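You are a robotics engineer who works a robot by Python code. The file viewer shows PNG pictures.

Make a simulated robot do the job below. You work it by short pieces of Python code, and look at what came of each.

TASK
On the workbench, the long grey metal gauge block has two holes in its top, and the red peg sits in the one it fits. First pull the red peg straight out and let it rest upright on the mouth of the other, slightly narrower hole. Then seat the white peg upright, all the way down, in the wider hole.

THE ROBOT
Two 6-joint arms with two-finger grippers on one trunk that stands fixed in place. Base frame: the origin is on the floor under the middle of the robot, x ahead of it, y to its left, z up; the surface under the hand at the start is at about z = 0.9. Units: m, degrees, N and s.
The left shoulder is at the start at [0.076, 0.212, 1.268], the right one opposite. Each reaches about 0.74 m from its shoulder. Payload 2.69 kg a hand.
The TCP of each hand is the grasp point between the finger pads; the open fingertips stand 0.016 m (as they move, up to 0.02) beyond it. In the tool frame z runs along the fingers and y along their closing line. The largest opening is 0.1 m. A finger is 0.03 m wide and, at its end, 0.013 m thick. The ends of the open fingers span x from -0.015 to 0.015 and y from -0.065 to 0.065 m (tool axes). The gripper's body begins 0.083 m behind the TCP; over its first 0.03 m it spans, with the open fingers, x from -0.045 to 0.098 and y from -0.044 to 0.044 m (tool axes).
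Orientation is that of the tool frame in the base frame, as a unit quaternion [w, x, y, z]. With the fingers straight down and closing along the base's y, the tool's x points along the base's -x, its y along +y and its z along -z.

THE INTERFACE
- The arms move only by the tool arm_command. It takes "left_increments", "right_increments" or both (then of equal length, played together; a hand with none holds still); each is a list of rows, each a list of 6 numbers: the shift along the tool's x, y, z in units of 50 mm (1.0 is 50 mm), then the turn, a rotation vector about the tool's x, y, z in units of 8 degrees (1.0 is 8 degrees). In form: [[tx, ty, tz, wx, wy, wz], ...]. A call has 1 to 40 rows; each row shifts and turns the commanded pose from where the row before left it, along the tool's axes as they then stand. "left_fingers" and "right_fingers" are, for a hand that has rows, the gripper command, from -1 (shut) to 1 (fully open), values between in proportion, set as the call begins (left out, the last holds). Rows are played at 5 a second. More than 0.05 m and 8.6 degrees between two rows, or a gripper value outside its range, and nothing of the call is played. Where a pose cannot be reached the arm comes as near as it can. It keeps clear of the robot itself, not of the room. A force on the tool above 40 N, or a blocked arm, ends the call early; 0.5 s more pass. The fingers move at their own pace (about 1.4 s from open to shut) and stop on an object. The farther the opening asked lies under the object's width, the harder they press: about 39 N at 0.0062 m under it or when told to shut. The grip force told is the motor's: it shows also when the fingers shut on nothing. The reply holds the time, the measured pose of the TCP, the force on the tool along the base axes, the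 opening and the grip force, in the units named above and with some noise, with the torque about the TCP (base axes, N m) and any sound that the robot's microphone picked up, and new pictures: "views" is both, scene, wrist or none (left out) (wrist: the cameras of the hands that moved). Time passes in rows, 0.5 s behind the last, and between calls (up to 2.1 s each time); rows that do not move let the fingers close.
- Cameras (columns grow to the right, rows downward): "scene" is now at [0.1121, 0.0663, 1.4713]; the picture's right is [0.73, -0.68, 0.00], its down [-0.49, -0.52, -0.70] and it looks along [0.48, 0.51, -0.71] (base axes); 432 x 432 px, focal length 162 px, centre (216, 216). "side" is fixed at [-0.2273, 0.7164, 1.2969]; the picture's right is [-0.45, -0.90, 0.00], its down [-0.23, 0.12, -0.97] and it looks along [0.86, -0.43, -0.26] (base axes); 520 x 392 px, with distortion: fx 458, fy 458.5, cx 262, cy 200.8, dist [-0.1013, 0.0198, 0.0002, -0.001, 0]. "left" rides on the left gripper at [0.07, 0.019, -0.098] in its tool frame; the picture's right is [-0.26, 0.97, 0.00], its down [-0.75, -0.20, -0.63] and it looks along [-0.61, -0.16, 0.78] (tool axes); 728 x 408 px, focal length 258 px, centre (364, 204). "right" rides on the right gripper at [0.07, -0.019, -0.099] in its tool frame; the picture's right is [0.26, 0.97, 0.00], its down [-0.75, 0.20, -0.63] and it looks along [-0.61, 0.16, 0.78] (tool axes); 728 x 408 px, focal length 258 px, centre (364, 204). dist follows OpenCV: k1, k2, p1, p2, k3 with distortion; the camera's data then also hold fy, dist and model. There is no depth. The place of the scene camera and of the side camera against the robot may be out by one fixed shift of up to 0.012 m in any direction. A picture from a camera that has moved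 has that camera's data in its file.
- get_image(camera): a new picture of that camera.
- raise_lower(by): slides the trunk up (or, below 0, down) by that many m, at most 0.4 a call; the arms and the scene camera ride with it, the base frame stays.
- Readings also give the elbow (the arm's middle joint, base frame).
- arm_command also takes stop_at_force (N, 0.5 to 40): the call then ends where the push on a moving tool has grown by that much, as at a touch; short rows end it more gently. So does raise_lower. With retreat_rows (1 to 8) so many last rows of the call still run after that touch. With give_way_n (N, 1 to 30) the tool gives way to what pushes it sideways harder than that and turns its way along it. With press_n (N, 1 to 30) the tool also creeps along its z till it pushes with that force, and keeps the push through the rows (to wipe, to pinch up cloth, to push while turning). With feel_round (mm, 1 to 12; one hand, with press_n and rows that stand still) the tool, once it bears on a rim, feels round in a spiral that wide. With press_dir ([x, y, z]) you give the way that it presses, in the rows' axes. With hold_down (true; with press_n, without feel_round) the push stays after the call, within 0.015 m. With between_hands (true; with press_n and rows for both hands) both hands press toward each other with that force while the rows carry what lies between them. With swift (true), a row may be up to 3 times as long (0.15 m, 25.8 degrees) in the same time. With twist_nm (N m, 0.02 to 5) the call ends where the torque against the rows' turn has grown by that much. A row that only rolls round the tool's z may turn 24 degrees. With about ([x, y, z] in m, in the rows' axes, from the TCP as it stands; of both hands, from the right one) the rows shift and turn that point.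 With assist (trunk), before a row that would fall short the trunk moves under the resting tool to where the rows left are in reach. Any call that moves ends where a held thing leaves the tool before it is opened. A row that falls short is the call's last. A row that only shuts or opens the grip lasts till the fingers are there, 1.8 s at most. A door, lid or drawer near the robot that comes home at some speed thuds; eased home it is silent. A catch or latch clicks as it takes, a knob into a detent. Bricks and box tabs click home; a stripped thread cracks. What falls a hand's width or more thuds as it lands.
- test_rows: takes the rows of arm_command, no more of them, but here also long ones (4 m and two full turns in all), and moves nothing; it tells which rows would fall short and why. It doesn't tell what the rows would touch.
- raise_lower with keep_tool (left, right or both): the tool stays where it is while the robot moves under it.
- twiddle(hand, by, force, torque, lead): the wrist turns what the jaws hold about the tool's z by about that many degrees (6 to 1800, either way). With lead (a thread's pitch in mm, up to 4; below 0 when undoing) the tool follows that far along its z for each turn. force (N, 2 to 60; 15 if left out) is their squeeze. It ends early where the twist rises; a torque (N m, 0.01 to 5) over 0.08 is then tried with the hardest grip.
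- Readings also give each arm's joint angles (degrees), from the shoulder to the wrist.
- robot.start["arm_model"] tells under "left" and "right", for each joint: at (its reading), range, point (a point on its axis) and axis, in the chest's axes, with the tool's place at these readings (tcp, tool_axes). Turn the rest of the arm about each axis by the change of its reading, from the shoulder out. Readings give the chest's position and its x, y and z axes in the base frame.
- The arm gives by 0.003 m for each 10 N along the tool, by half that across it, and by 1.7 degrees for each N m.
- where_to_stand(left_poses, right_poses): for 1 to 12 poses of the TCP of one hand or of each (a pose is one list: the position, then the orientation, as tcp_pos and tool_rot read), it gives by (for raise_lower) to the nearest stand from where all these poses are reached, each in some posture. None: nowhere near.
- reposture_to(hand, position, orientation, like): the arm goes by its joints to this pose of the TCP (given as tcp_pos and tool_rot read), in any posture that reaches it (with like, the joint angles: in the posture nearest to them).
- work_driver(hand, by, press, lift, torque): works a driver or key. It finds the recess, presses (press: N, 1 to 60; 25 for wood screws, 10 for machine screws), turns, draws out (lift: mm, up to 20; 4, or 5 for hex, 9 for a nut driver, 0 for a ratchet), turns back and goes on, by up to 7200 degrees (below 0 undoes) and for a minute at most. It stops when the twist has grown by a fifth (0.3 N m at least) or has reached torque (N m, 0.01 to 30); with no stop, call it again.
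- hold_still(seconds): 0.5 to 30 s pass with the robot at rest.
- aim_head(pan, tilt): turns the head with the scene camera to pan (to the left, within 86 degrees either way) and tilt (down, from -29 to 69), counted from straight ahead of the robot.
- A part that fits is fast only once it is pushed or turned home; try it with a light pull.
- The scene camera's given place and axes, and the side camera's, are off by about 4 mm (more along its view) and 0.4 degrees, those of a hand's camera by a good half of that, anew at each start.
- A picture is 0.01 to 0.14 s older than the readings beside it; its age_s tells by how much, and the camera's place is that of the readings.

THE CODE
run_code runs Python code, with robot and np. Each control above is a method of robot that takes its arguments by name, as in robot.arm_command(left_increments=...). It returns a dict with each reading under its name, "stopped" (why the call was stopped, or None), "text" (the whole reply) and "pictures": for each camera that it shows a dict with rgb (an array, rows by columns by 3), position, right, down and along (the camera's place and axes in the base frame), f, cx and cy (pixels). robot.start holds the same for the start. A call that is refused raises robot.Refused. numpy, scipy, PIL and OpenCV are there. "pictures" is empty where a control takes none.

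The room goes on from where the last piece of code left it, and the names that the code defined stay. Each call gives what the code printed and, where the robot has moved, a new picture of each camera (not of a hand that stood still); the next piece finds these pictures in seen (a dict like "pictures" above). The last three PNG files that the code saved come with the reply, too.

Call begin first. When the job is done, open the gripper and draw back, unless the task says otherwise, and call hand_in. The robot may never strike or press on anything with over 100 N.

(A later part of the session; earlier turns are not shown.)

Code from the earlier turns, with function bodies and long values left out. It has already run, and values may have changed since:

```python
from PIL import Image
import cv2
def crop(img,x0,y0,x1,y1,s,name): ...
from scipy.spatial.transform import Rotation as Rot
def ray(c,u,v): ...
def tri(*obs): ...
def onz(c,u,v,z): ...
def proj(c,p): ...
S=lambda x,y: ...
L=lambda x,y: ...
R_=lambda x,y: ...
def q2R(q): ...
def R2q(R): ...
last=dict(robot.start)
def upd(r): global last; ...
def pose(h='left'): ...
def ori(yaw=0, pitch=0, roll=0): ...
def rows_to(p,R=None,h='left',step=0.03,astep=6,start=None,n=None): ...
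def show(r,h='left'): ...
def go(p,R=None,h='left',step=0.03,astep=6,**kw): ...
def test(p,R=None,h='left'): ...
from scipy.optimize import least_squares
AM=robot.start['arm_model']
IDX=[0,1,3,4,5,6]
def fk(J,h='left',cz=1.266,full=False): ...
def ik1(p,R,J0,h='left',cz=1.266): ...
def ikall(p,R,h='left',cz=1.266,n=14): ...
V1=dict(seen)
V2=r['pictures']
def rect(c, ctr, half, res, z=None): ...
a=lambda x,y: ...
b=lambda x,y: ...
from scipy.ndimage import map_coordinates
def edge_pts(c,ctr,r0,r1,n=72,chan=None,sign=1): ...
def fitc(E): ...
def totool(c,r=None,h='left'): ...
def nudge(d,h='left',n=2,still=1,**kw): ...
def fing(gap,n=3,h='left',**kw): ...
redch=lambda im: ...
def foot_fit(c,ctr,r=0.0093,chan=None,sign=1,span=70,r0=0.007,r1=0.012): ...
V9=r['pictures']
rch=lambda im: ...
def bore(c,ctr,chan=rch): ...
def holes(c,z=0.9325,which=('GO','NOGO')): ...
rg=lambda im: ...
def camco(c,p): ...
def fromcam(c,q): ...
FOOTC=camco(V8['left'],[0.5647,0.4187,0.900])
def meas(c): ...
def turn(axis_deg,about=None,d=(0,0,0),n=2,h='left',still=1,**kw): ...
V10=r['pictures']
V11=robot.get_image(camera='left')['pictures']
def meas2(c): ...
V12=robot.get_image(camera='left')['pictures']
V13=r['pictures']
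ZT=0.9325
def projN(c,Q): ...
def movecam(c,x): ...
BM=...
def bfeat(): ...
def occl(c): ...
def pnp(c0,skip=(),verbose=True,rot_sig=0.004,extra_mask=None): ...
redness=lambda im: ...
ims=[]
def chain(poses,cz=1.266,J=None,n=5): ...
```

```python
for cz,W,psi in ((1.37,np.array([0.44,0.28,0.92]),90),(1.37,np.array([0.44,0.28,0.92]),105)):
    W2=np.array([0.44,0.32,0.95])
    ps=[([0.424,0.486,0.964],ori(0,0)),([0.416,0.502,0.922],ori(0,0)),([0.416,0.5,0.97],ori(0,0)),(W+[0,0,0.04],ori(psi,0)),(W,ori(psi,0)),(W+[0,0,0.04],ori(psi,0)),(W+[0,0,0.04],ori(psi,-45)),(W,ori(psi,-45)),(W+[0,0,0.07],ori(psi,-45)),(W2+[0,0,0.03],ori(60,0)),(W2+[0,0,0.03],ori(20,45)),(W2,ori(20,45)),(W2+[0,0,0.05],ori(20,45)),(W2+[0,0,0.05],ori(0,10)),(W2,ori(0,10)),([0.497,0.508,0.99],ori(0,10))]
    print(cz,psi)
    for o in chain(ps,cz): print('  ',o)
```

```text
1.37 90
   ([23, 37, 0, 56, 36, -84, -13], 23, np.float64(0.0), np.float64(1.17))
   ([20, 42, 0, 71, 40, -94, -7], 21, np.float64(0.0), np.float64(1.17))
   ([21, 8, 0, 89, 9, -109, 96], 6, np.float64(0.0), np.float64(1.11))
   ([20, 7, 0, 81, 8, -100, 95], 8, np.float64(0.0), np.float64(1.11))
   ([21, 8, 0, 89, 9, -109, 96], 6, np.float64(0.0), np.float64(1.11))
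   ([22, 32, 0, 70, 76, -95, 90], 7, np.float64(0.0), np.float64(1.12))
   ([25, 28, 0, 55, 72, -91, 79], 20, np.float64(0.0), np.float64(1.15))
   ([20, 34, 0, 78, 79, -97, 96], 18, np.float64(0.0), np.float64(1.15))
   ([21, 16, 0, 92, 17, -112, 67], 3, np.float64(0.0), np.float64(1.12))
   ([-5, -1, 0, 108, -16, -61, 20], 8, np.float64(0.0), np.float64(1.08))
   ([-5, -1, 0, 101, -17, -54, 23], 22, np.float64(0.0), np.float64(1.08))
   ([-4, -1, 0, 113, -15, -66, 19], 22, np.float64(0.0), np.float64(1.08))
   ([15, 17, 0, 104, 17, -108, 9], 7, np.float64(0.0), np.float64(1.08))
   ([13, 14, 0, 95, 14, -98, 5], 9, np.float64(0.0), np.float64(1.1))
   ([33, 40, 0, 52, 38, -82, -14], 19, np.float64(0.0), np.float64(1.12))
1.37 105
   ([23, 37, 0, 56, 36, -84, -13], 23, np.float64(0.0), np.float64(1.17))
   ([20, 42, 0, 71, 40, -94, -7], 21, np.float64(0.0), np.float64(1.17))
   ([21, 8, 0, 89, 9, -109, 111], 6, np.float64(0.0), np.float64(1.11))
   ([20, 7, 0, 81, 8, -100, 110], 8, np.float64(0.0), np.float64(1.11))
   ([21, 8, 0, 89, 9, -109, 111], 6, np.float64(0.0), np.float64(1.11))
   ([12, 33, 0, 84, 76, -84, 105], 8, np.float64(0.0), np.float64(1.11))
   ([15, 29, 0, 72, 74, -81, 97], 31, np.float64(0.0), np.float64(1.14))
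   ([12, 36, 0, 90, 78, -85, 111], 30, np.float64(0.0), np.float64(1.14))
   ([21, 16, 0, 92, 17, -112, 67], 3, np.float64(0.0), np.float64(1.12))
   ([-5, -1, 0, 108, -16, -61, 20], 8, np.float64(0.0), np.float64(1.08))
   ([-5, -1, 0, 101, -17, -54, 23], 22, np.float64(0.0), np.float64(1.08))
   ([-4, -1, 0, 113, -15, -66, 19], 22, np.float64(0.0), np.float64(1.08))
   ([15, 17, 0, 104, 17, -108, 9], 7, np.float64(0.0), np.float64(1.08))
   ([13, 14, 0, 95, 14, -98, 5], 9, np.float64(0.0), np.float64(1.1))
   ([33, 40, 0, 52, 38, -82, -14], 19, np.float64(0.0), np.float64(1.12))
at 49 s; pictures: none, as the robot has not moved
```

```python
r=upd(robot.raise_lower(by=0.10));show(r)
r=go([0.416,0.502,0.955],ori(-2,0),step=0.015,left_fingers=-0.2)
r=upd(robot.arm_command(left_increments=[[0]*6]*2,views='wrist'));show(r)
V16=r['pictures'];c=V16['left']
def overlay(c,ctr,half=0.05,res=0.0001,name='b.png'):
    im=rect(c,ctr,half,res).copy();n=im.shape[0];p,R=pose()
    def px(P_): return (int(n/2-(P_[1]-ctr[1])/res),int(n/2-(P_[0]-ctr[0])/res))
    cv2.drawMarker(im,px(p),(0,255,255),cv2.MARKER_CROSS,30,1)
    cv2.drawMarker(im,px(ctr),(0,0,255),cv2.MARKER_TILTED_CROSS,14,1)
    Image.fromarray(im).save(name)
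overlay(c,[0.416,0.502,0.909])
```

```text
t 50.7 stop None p [0.4235, 0.4875, 1.0624] q [-0.026, -0.003, 1.0, 0.001] F [-0.2, 0.9, -0.3] T [-0.02, -0.01, 0.02] gap 0.0363 gf 0.1 J [23.8, 48.7, 0.0, 83.4, 48.2, -111.3, 2.4] chest [0.0009, 0.0004, 1.3682]
t 52.9 stop None p [0.4155, 0.5032, 0.954] q [0.001, 0.018, 1.0, -0.001] F [-0.3, 0.1, -0.4] T [0.0, -0.01, -0.02] gap 0.0405 gf 0.0 J [20.4, 40.6, 0.0, 66.6, 38.9, -91.4, -11.1] chest [0.0005, 0.0004, 1.3682]
t 53.3 stop None p [0.4153, 0.5033, 0.9542] q [0.001, 0.017, 1.0, 0.001] F [-0.2, -0.2, -0.4] T [-0.02, 0.0, 0.01] gap 0.0405 gf 0.0 J [20.4, 40.6, 0.0, 66.7, 38.9, -91.4, -11.1] chest [0.0004, 0.0004, 1.3682]
at 53 s; pictures: scene, right, left, side, b.png
```

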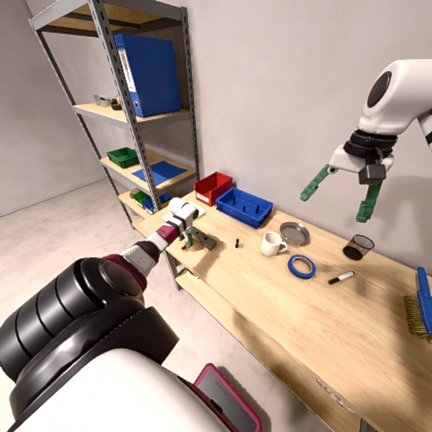

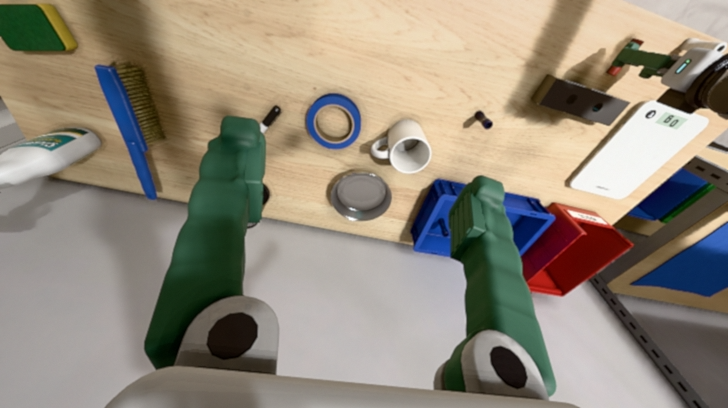

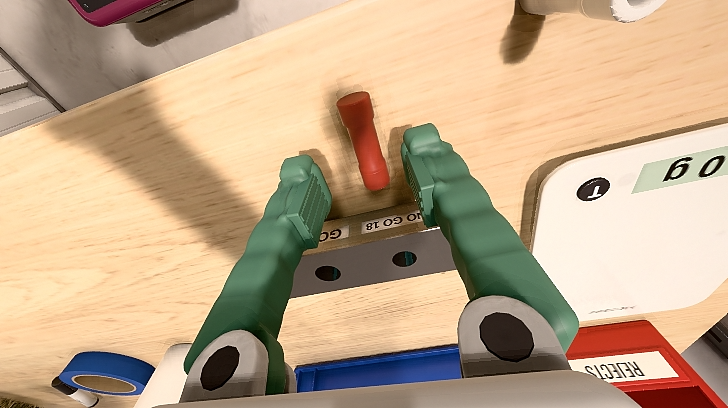

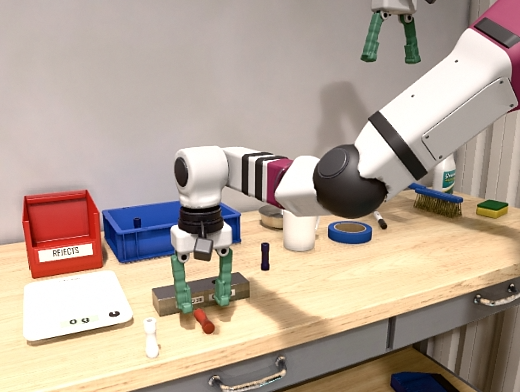

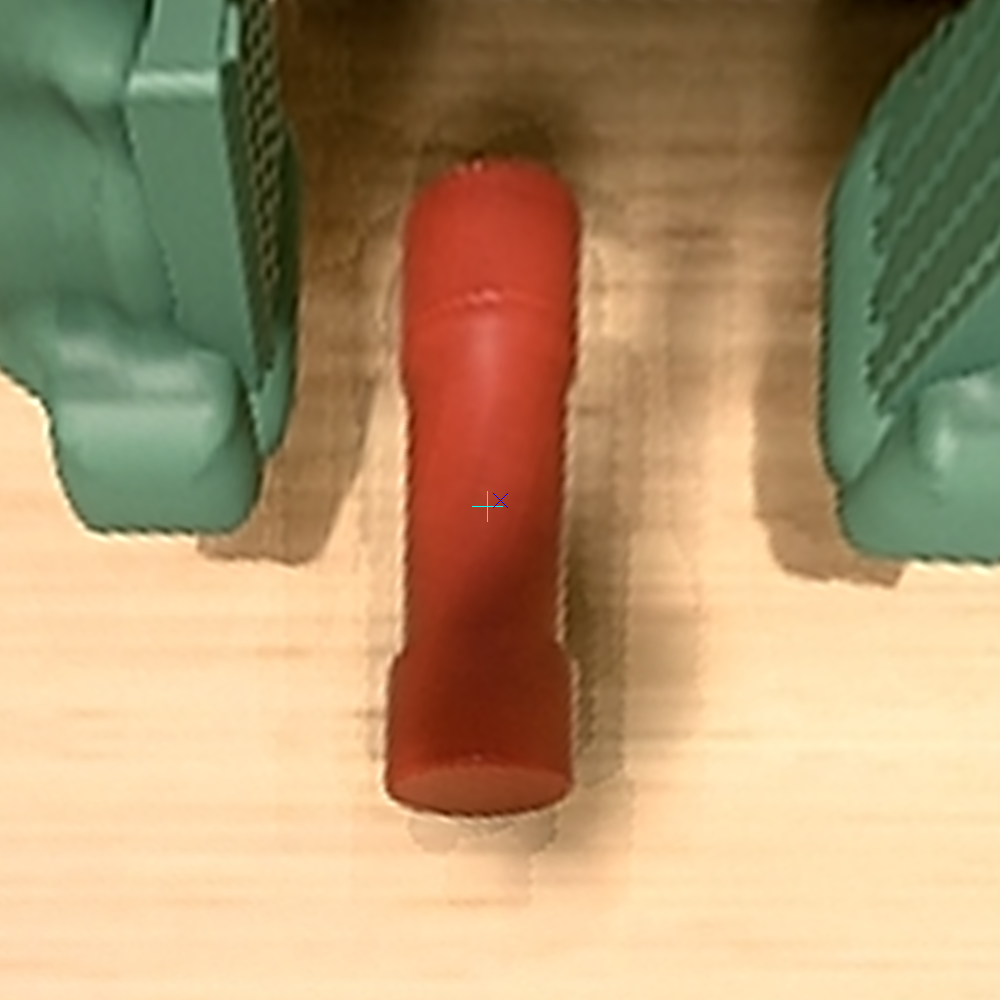

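```python
r=nudge([0.001,0,-0.031],n=10,still=1,stop_at_force=3)
r=fing(0.024)
r=fing(0.011,n=4,views='wrist');print(r['left_mean force'])
crop(r['pictures']['left']['rgb'],280,80,460,260,5,'a.png')
s=robot.get_image(camera='side')['pictures']['side'];crop(s['rgb'],130,260,260,370,8,'b.png')
```

```text
t 55.7 stop None p [0.4175, 0.5016, 0.9245] q [0.0, 0.017, 1.0, 0.0] F [-0.6, 0.4, -0.4] T [-0.03, -0.02, 0.02] gap 0.0405 gf 0.1 J [22.8, 37.7, 0.0, 56.8, 36.0, -85.1, -15.2] chest [0.0006, 0.0002, 1.3682]
t 56.9 stop None p [0.4175, 0.5016, 0.9249] q [0.001, 0.017, 1.0, 0.001] F [0.0, 0.1, -0.5] T [0.02, 0.0, -0.02] gap 0.0246 gf 0.0 J [22.8, 37.7, 0.0, 57.0, 36.0, -85.2, -15.1] chest [0.0005, 0.0003, 1.3682]
t 58.5 stop None p [0.4169, 0.5015, 0.9252] q [0.0, 0.021, 1.0, -0.001] F [0.2, -0.2, 0.0] T [-0.03, -0.01, -0.01] gap 0.0166 gf 22.7 J [22.8, 37.7, 0.0, 57.0, 36.1, -85.2, -15.5] chest [0.0005, 0.0003, 1.3682]
[-0.05, 0.22, 0.04]
at 59 s; pictures: scene, left, side, a.png, b.png
```

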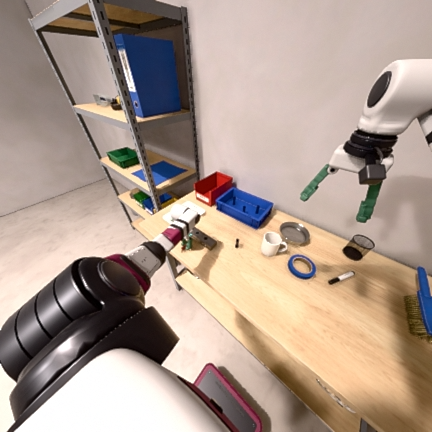

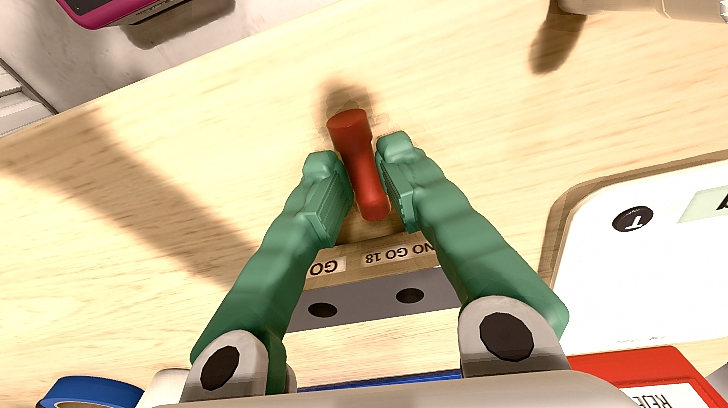

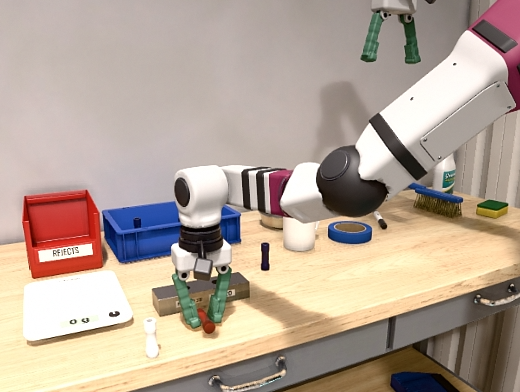

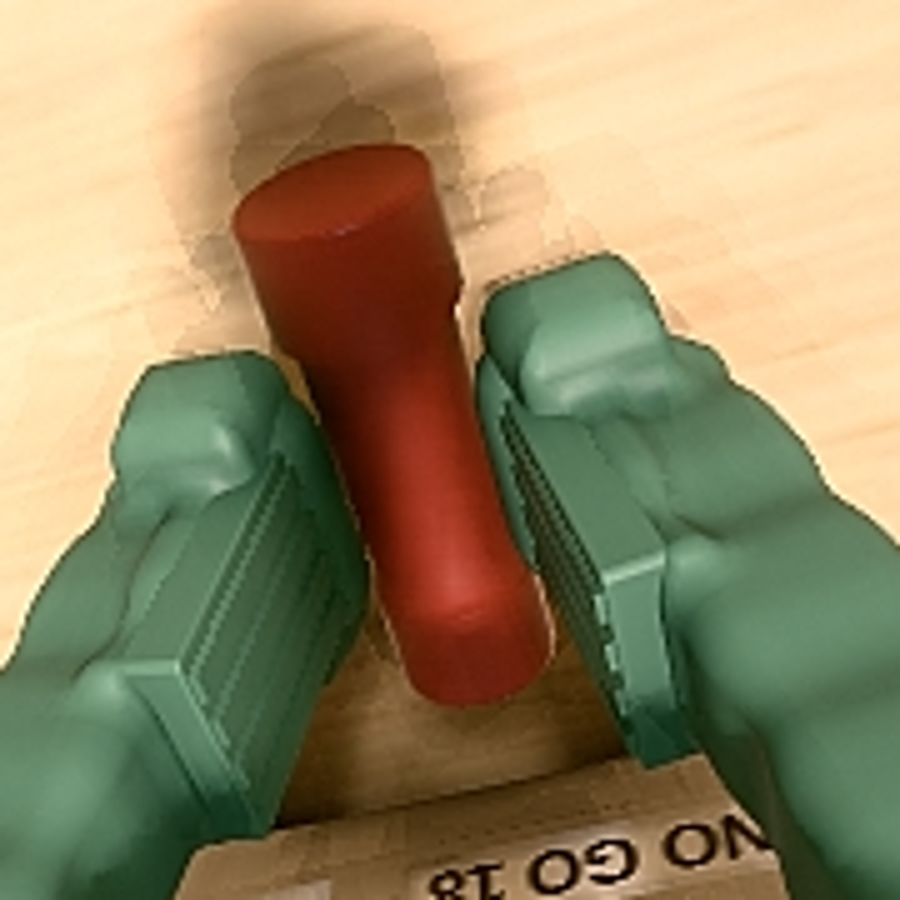

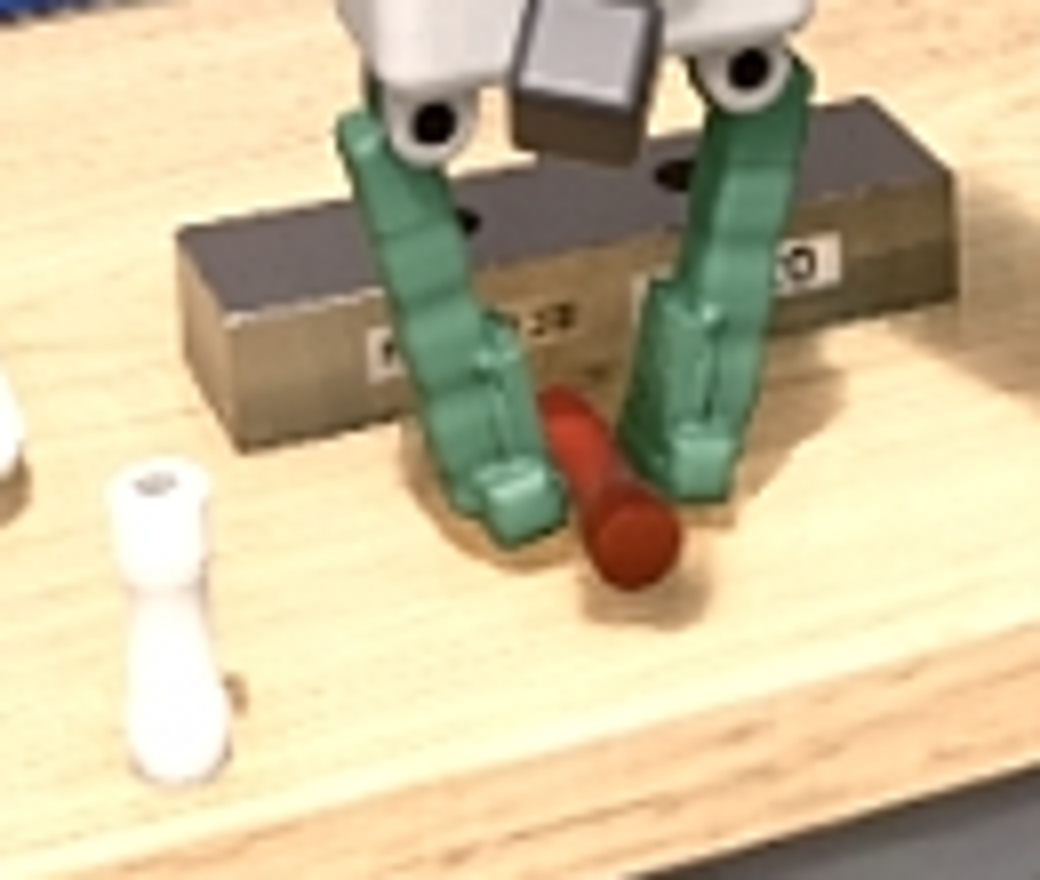

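```python
r=nudge([0,0,0.04],n=5,still=1)
r=go([0.435,0.36,0.965],ori(30,0),step=0.02)
test([0.44,0.28,0.96],ori(105,0))
r=go([0.44,0.28,0.955],ori(105,0),step=0.02,views='wrist')
```

```text
t 59.9 stop None p [0.4166, 0.5031, 0.965] q [0.0, 0.021, 1.0, 0.0] F [-1.0, 0.0, -1.1] T [-0.01, 0.0, -0.01] gap 0.0166 gf 23.4 J [20.6, 41.5, 0.0, 68.2, 39.7, -93.1, -10.6] chest [-0.0008, -0.0, 1.3682]
t 62.0 stop None p [0.4361, 0.3596, 0.9657] q [0.001, -0.259, 0.966, -0.001] F [-0.1, 0.2, 0.3] T [0.02, -0.03, 0.01] gap 0.0166 gf 22.8 J [19.5, 22.3, 0.0, 88.1, 23.1, -106.7, 35.3] chest [-0.0003, 0.0, 1.3677]
every row is in reach
t 65.0 stop None p [0.4413, 0.279, 0.9554] q [0.001, 0.795, -0.607, -0.001] F [0.1, 0.7, -0.4] T [-0.01, 0.03, 0.02] gap 0.0166 gf 23.4 J [20.9, 8.1, 0.0, 88.4, 9.2, -108.5, 111.5] chest [-0.0002, 0.0004, 1.3677]
at 65 s; pictures: scene, left, side
```

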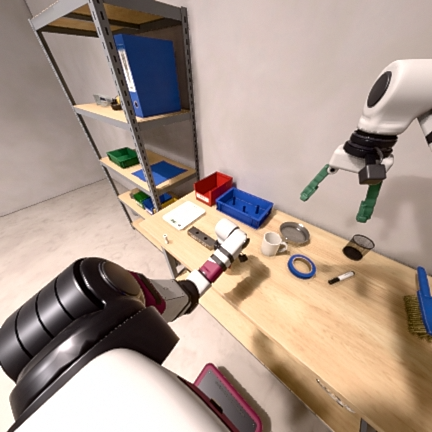

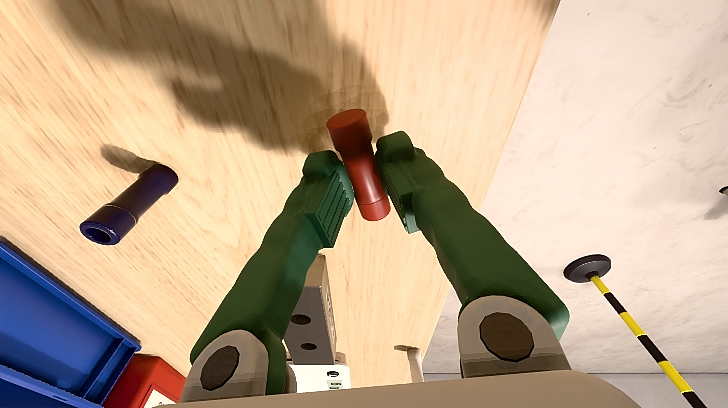

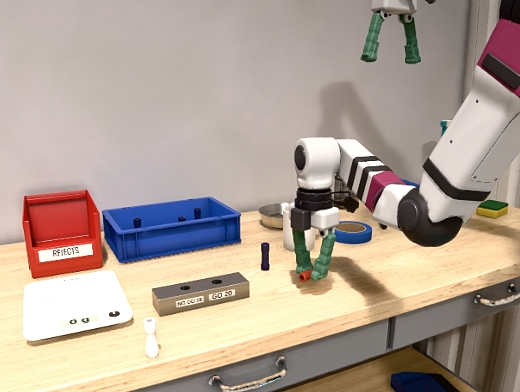

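```python
r=nudge([0,0,-0.024],n=6,still=0,stop_at_force=3)
r=nudge([0,0,-0.012],n=12,still=0,stop_at_force=2.5)
print(r['stopped'])
r=fing(0.022);r=upd(robot.hold_still(seconds=1.0))
r=fing(0.036);r=nudge([0,0,0.03],n=4,still=2,views='wrist')
V17=r['pictures'];overlay(V17['left'],[0.441,0.279,0.909])
```

```text
t 66.6 stop None p [0.4405, 0.2801, 0.9317] q [0.001, 0.794, -0.607, -0.001] F [0.8, 0.0, -0.1] T [0.01, -0.01, 0.02] gap 0.0166 gf 22.9 J [20.3, 7.4, 0.0, 83.6, 8.3, -103.1, 110.4] chest [0.0005, 0.0001, 1.3687]
t 68.7 stop stopped in row 8 (left hand): the force on the tool changed by as much as was asked; the commanded pose now lies on the row's line, as far along as the tool got p [0.4403, 0.2794, 0.9243] q [0.001, 0.794, -0.607, -0.001] F [-0.5, -0.8, 0.7] T [0.03, 0.01, -0.05] gap 0.0166 gf 22.0 J [20.2, 7.2, 0.0, 82.0, 8.0, -101.6, 110.2] chest [0.0002, -0.0002, 1.3687]
stopped in row 8 (left hand): the force on the tool changed by as much as was asked; the commanded pose now lies on the row's line, as far along as the tool got
t 69.9 stop None p [0.4405, 0.2795, 0.9241] q [0.001, 0.794, -0.607, -0.001] F [0.9, -0.4, 0.0] T [-0.05, 0.03, 0.0] gap 0.0218 gf 0.0 J [20.2, 7.2, 0.0, 82.0, 8.0, -101.6, 110.2] chest [0.0003, -0.0001, 1.3687]
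t 72.1 stop None p [0.4399, 0.279, 0.9239] q [0.001, 0.794, -0.607, -0.001] F [-0.1, -1.3, -0.2] T [-0.01, -0.01, 0.03] gap 0.036 gf 0.1 J [20.1, 7.1, 0.0, 82.1, 7.9, -101.6, 110.2] chest [0.0003, -0.0001, 1.3687]
t 73.4 stop None p [0.4407, 0.2803, 0.9545] q [0.001, 0.794, -0.607, -0.001] F [-0.5, 0.0, -0.2] T [0.0, -0.02, 0.02] gap 0.036 gf 0.0 J [20.8, 8.0, 0.0, 88.4, 9.2, -108.5, 111.3] chest [0.0003, -0.0001, 1.3687]
at 73 s; pictures: scene, left, side, b.png
```

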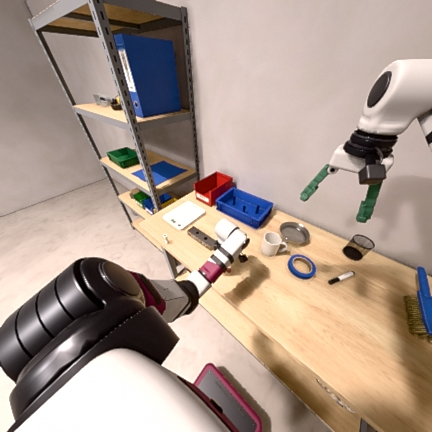

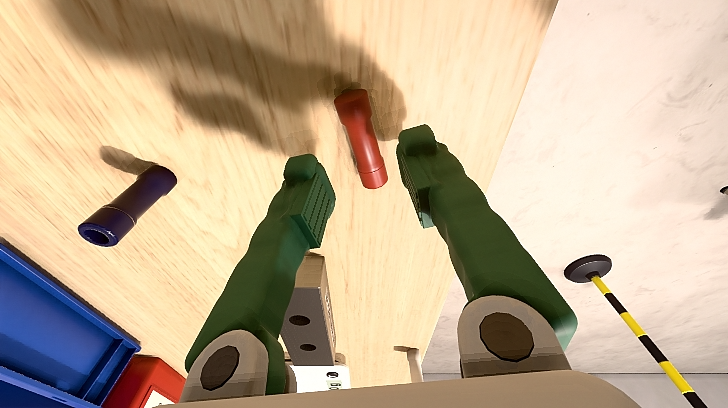

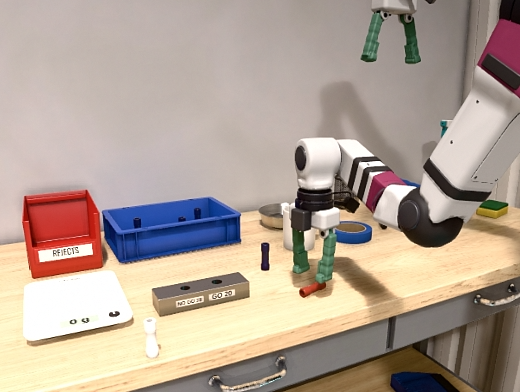

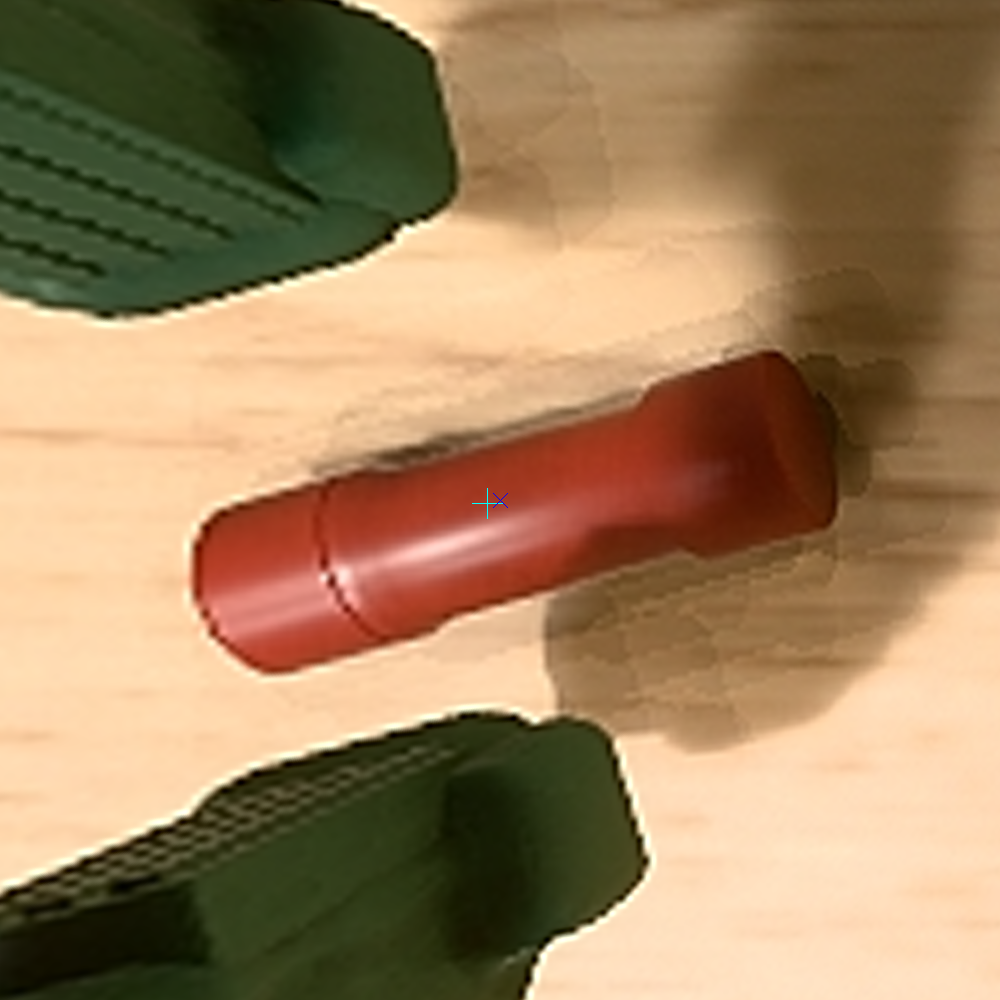

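```python
e=np.array([np.cos(np.radians(104.8)),np.sin(np.radians(104.8)),0])
C=np.array([0.447,0.249,0.909])+0.038*e
Tp=C+0.0057*e+[0,0,0.015];print(Tp)
R45=ori(104.8,-45)
test(Tp+[0,0,0.03],R45)
r=go(Tp+[0,0,0.03],R45,step=0.01,astep=5)
r=upd(robot.arm_command(left_increments=[[0]*6]*2,views='wrist'));show(r)
V18=r['pictures'];overlay(V18['left'],[0.441,0.279,0.909])
```

```text
[0.4358 0.2913 0.924 ]
every row is in reach
t 76.0 stop None p [0.4365, 0.2915, 0.9531] q [0.233, 0.733, -0.563, 0.303] F [0.4, -0.4, 0.1] T [0.02, 0.02, -0.01] gap 0.036 gf 0.0 J [12.3, 34.1, 0.0, 81.6, 77.3, -83.6, 103.2] chest [0.0003, 0.0001, 1.3687]
t 76.4 stop None p [0.4366, 0.2914, 0.953] q [0.232, 0.732, -0.564, 0.302] F [1.1, 1.0, -0.2] T [0.02, 0.04, -0.01] gap 0.036 gf 0.0 J [12.3, 34.1, 0.0, 81.6, 77.3, -83.6, 103.2] chest [0.0004, 0.0002, 1.3687]
at 76 s; pictures: scene, left, side, b.png
```

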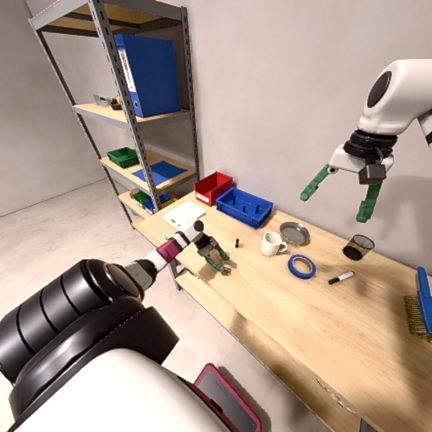

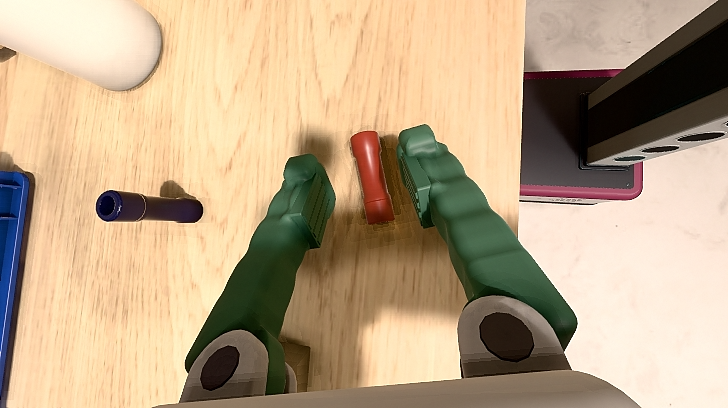

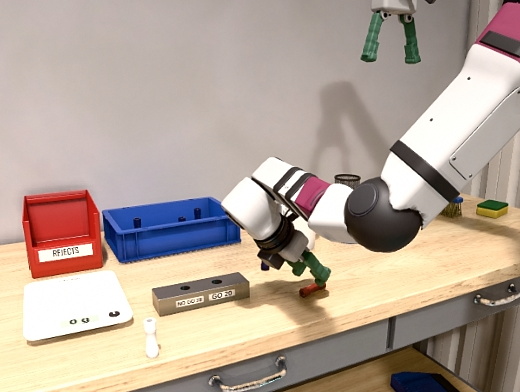

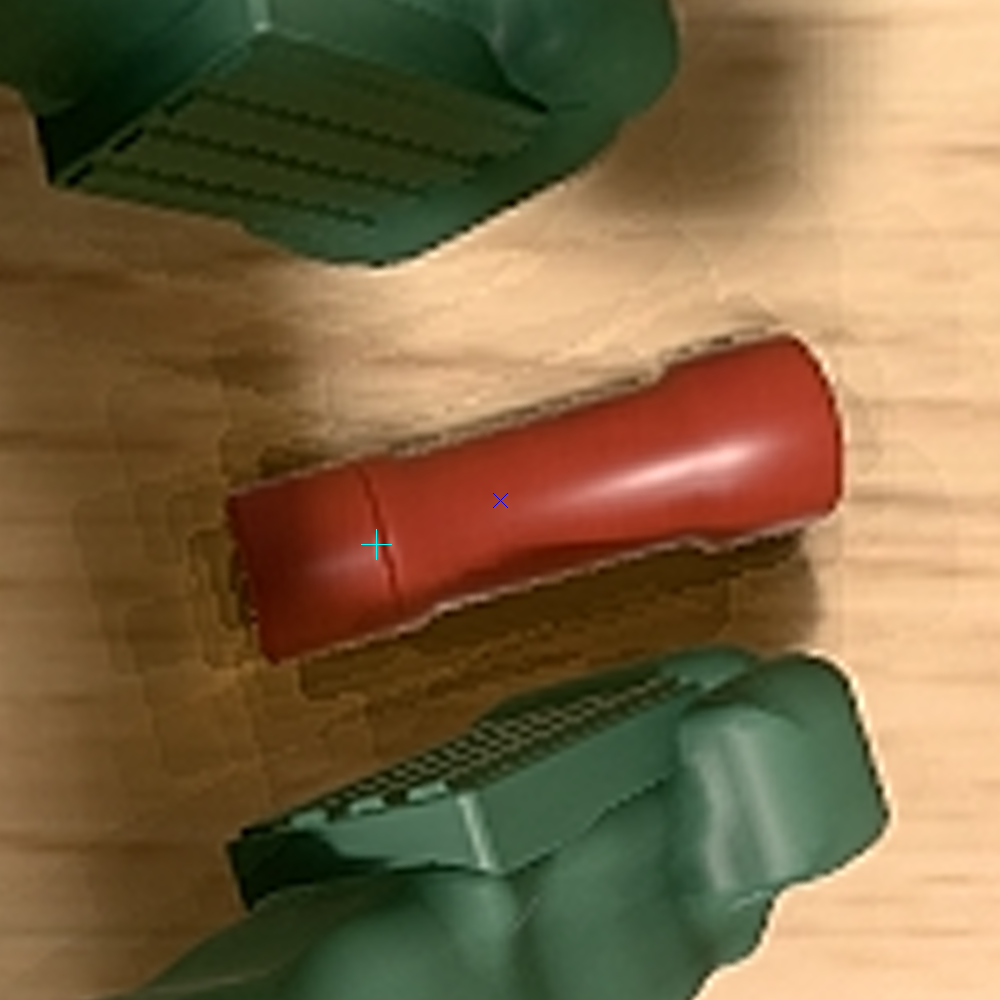

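```python
r=nudge(-0.003*e+[0,0,-0.022],n=6,still=0,stop_at_force=3)
r=nudge([0,0,-0.008],n=8,still=0,stop_at_force=2.5)
if r['stopped']: r=nudge([0,0,0.002],n=1,still=1)
r=fing(0.024,views='wrist');print(r['left_mean force'])
overlay(r['pictures']['left'],[0.441,0.279,0.909])
s=robot.get_image(camera='side')['pictures']['side'];crop(s['rgb'],230,210,360,320,8,'a.png')
```

```text
t 78.1 stop None p [0.4371, 0.2869, 0.9322] q [0.233, 0.733, -0.563, 0.303] F [-0.8, 0.1, -0.8] T [-0.04, 0.0, 0.0] gap 0.036 gf 0.1 J [13.4, 31.5, 0.0, 76.2, 75.2, -82.4, 99.0] chest [0.0005, 0.0, 1.3687]
t 79.9 stop None p [0.436, 0.288, 0.924] q [0.231, 0.732, -0.564, 0.303] F [-1.2, 0.8, 0.2] T [0.03, -0.01, -0.03] gap 0.036 gf 0.1 J [14.0, 30.9, 0.0, 73.7, 74.9, -81.9, 97.1] chest [0.0003, 0.0, 1.3687]
t 81.1 stop None p [0.4364, 0.2866, 0.9242] q [0.232, 0.732, -0.565, 0.302] F [0.0, -0.1, 0.8] T [-0.02, -0.03, -0.01] gap 0.024 gf 0.1 J [13.8, 30.9, 0.0, 73.9, 74.9, -81.9, 97.2] chest [0.0003, 0.0, 1.3687]
[0.01, -0.02, -0.15]
at 81 s; pictures: scene, left, side, b.png, a.png
```

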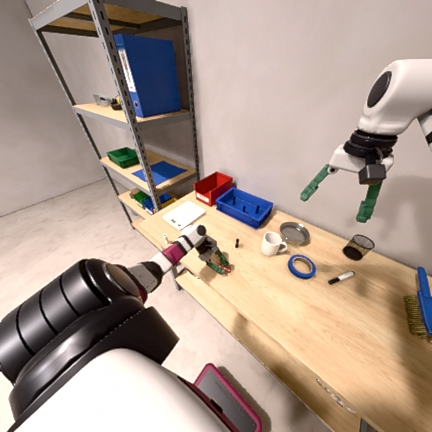

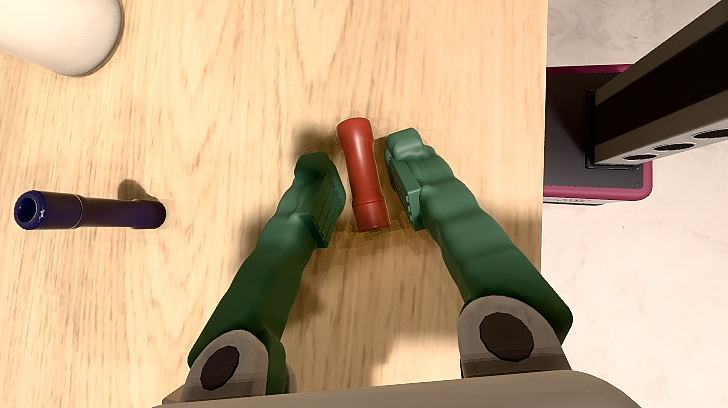

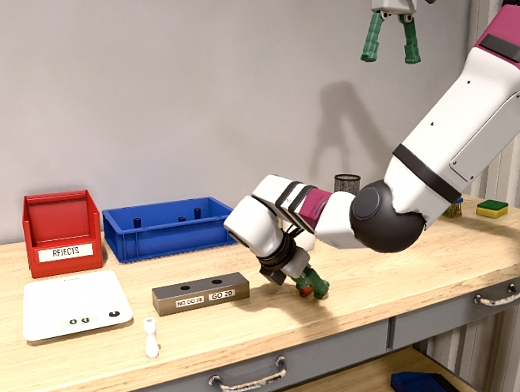

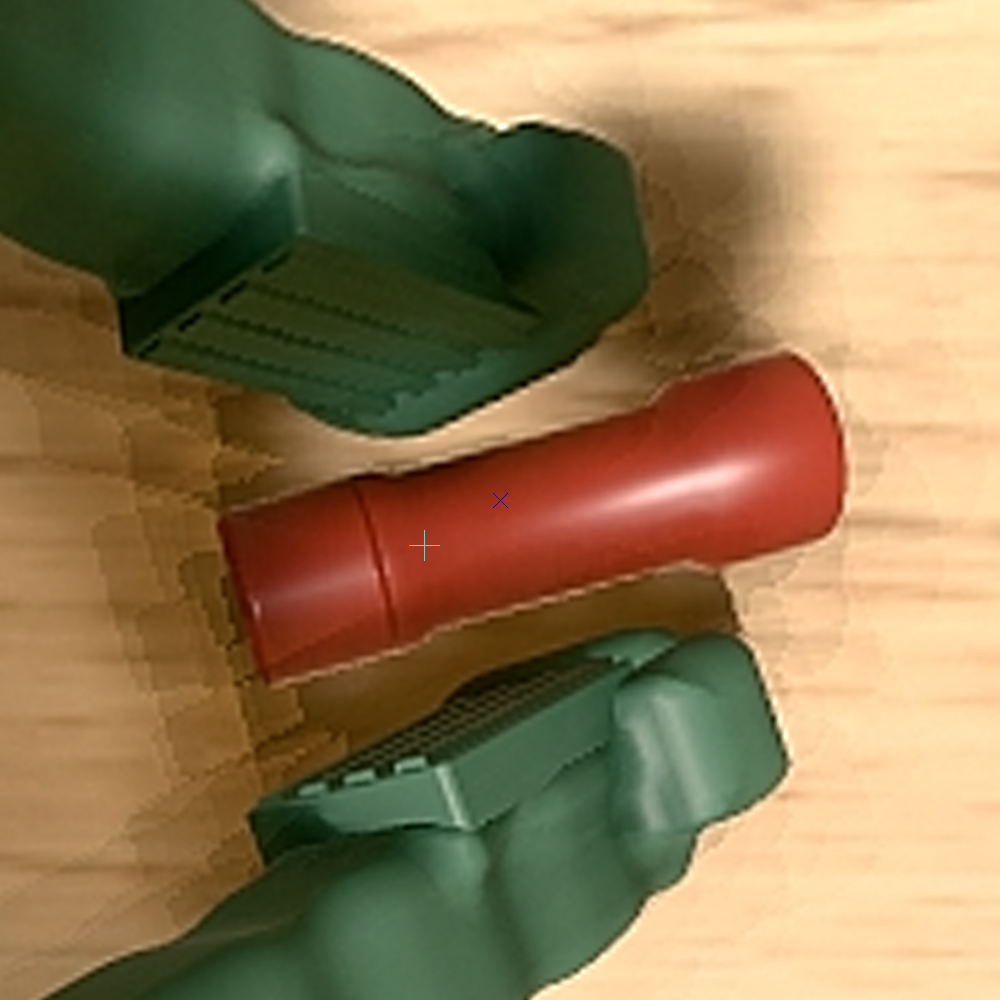

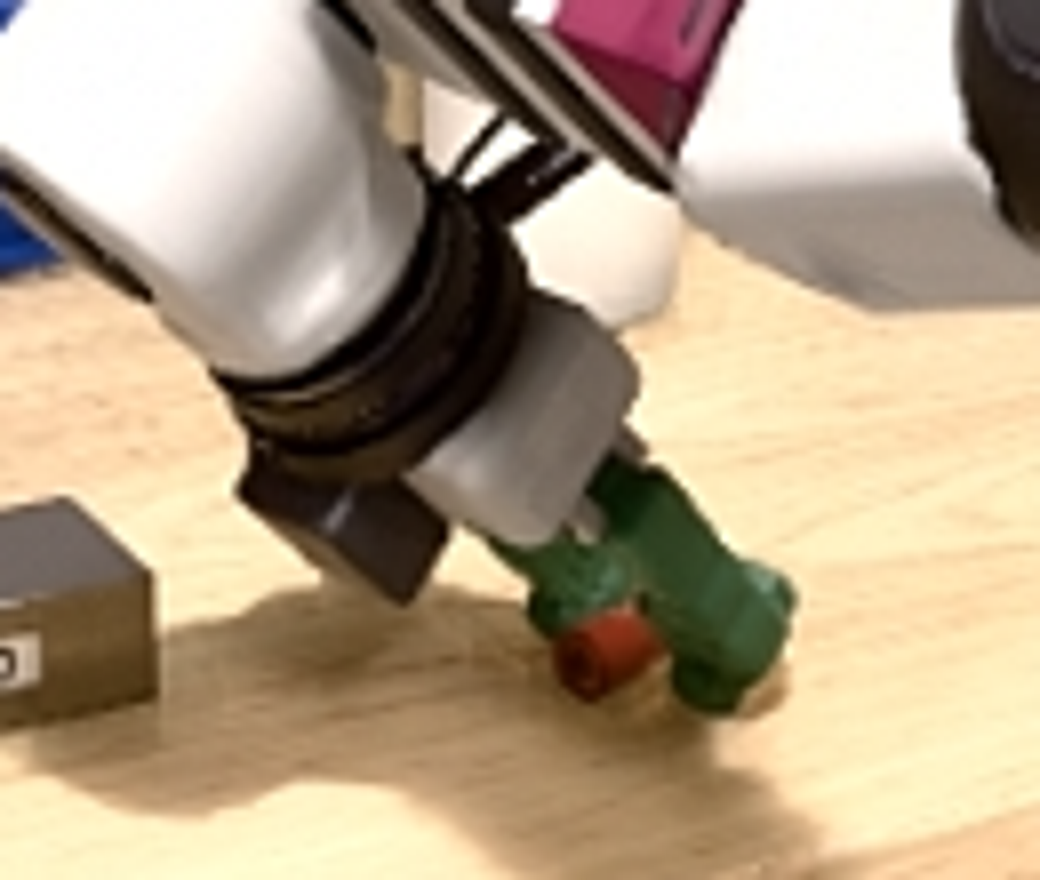

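```python
r=fing(0.010,n=4,views='wrist');print(r['left_mean force'])
Va=r['pictures']['left'];G1=dict(last)
r=nudge([0,0,0.02],n=4,still=2,views='wrist')
Vb=r['pictures']['left']
im=np.hstack([Va['rgb'][90:260,290:450],Vb['rgb'][90:260,290:450]]);Image.fromarray(im).resize((1280,680),Image.BICUBIC).save('a.png')
s=robot.get_image(camera='side')['pictures']['side'];crop(s['rgb'],230,210,360,320,8,'b.png')
```

```text
t 82.9 stop None p [0.4369, 0.2882, 0.9253] q [0.232, 0.732, -0.565, 0.302] F [0.4, -0.6, -0.1] T [0.0, 0.01, 0.0] gap 0.0172 gf 38.8 J [13.9, 31.0, 0.0, 73.9, 74.9, -82.0, 97.3] chest [0.0004, 0.0, 1.3687]
[0.0, 0.11, 0.25]
t 84.3 stop None p [0.4356, 0.2889, 0.943] q [0.232, 0.733, -0.563, 0.303] F [0.0, -0.7, -0.5] T [-0.02, 0.0, 0.07] gap 0.0172 gf 38.7 J [12.7, 32.7, 0.0, 79.3, 76.2, -83.1, 101.4] chest [0.0004, 0.0001, 1.3687]
at 84 s; pictures: scene, left, side, a.png, b.png
```

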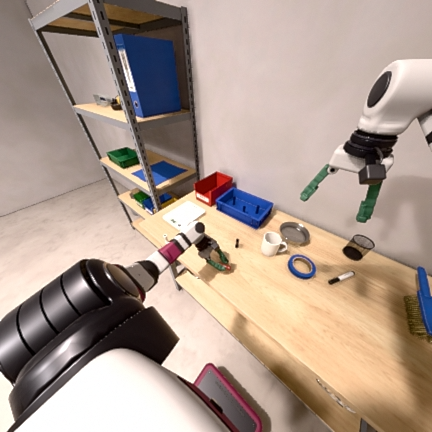

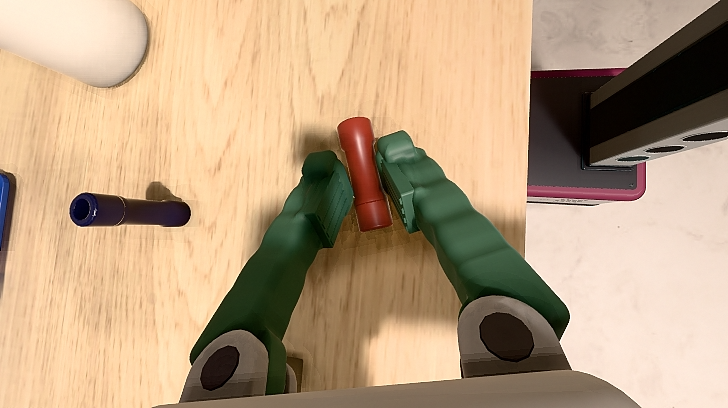

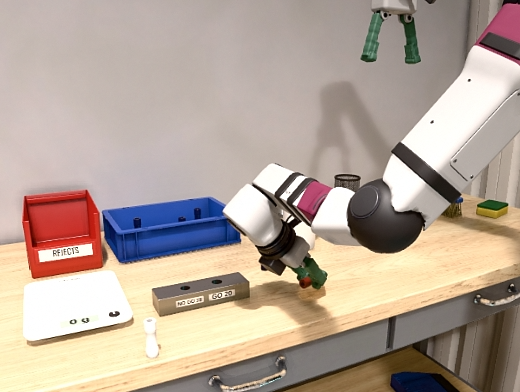

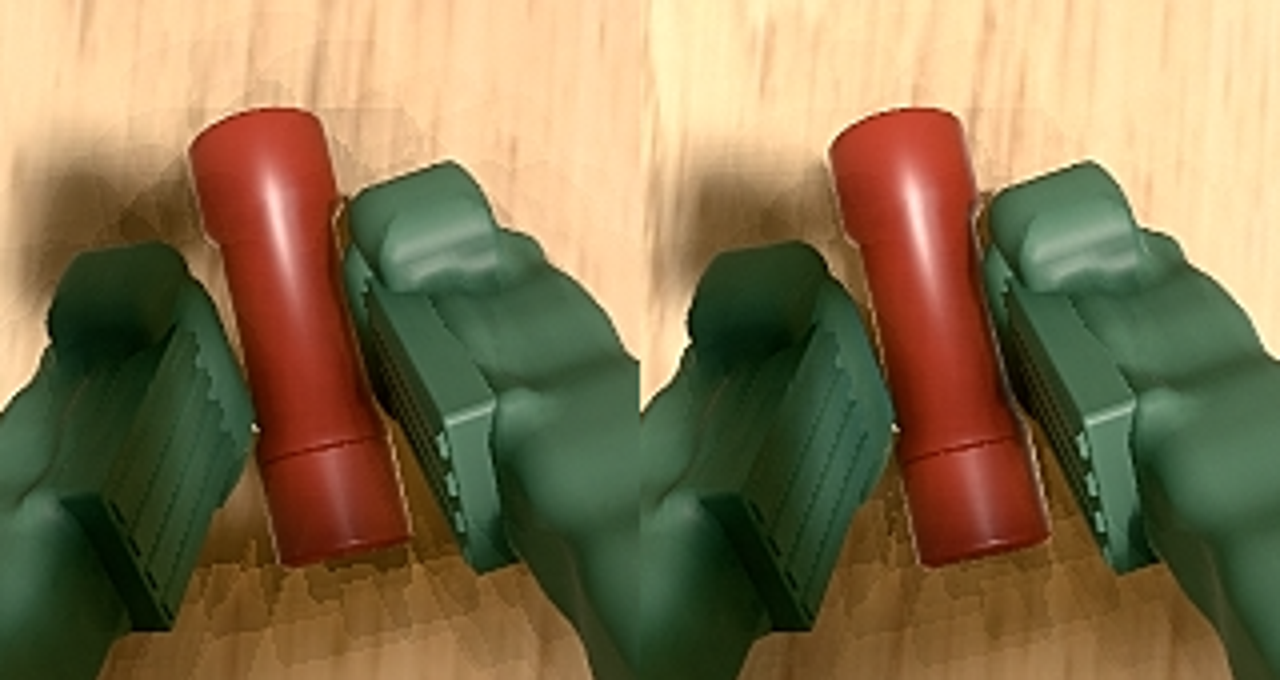

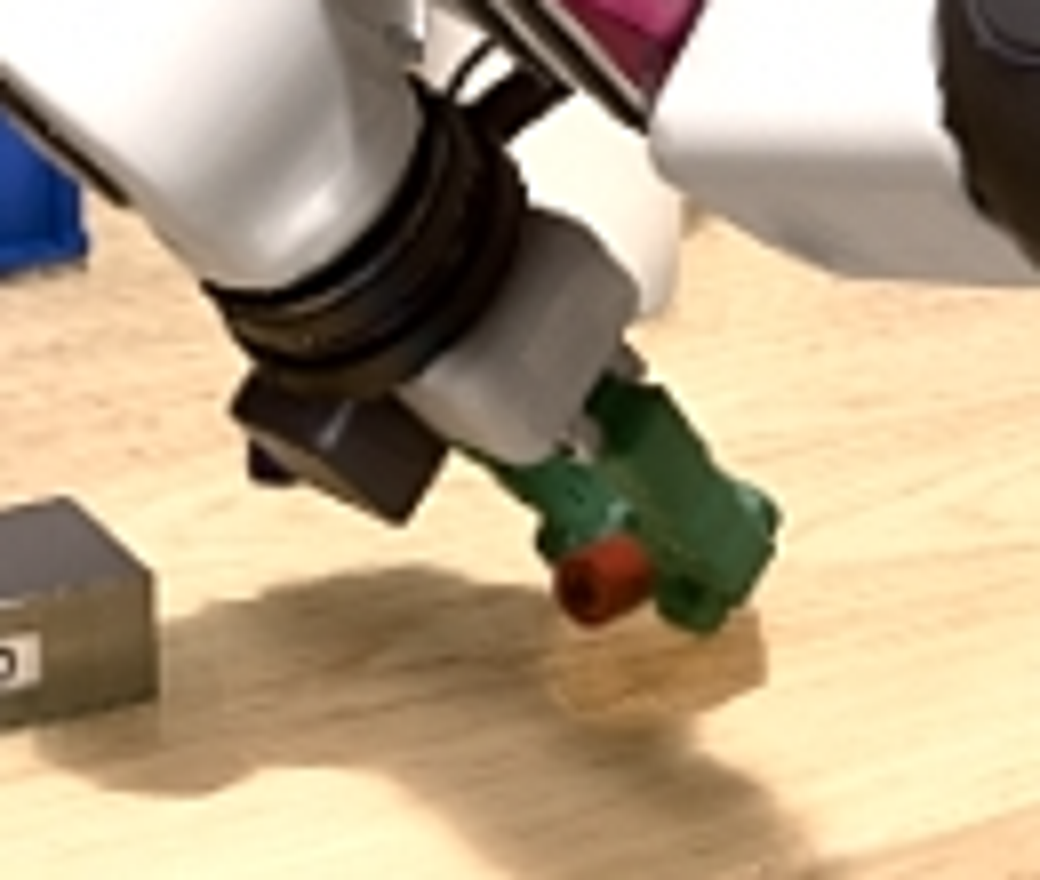

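```python
Rg1=q2R(G1['left_tool_rot']);pg1=np.array(G1['left_tcp_pos'])
FOOT_T=Rg1.inv().apply(np.array([0.4458,0.249,0.9094])-pg1);UP_T=Rg1.inv().apply(e+[0,0,-0.012]);UP_T/=np.linalg.norm(UP_T)
print(FOOT_T,UP_T)
Rs=ori(20,45);u=Rs.apply(UP_T);ax=np.cross(u,[0,0,1]);Rs=Rot.from_rotvec(ax)*Rs;print(Rs.apply(UP_T),Rs.apply(FOOT_T))
r=nudge([0,0,0.025],n=3,still=0)
mid=(np.array([0.44,0.32,0.975]),ori(62,5))
rows=rows_to(*mid,astep=5)+rows_to([0.43,0.32,0.97],Rs,start=mid,astep=5)
print(len(rows),robot.test_rows(left_increments=rows)['text'])
```

```text
[0.0173 0.0014 0.0396] [-0.7184  0.0016 -0.6957]
[0. 0. 1.] [ 0.0149  0.007  -0.04  ]
t 85.3 stop None p [0.4361, 0.2876, 0.9694] q [0.232, 0.733, -0.563, 0.303] F [-0.1, -0.7, 0.1] T [-0.01, 0.03, 0.0] gap 0.0172 gf 38.6 J [11.5, 35.1, 0.0, 86.0, 78.0, -84.3, 106.8] chest [0.0003, 0.0, 1.3687]
25 every row is in reach
at 85 s; pictures: scene, left, side
```

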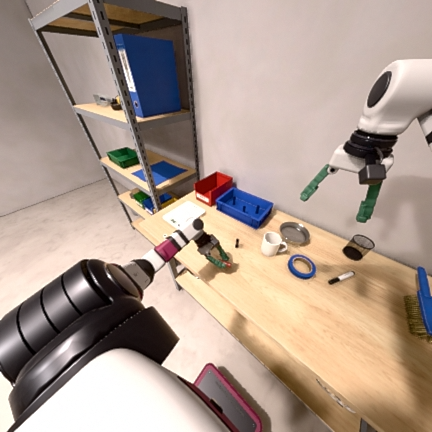

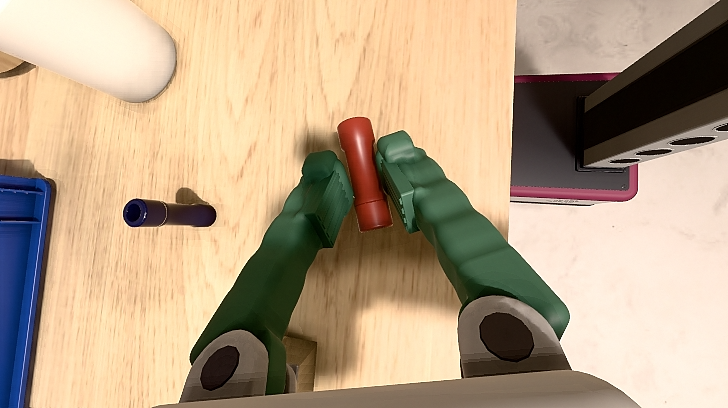

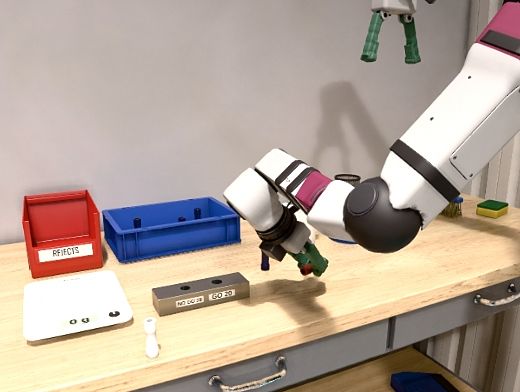

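```python
r=upd(robot.arm_command(left_increments=rows+[[0]*6]*2,stop_at_force=12,views='wrist'));show(r)
p,R=pose();print(R.apply(UP_T),p+R.apply(FOOT_T))
s=robot.get_image(camera='side')['pictures']['side'];crop(s['rgb'],230,190,380,320,7,'b.png')
crop(r['pictures']['left']['rgb'],280,80,460,260,5,'a.png')
```

```text
t 90.9 stop None p [0.4308, 0.32, 0.9691] q [0.383, -0.157, 0.908, 0.067] F [0.1, -0.2, -1.0] T [-0.03, 0.0, 0.01] gap 0.0172 gf 38.9 J [-7.1, -1.4, 0.0, 108.2, -15.8, -57.7, 19.9] chest [0.0003, 0.0, 1.3687]
[0.0027 0.0011 1.    ] [0.4456 0.3268 0.9291]
at 91 s; pictures: scene, left, side, b.png, a.png
```

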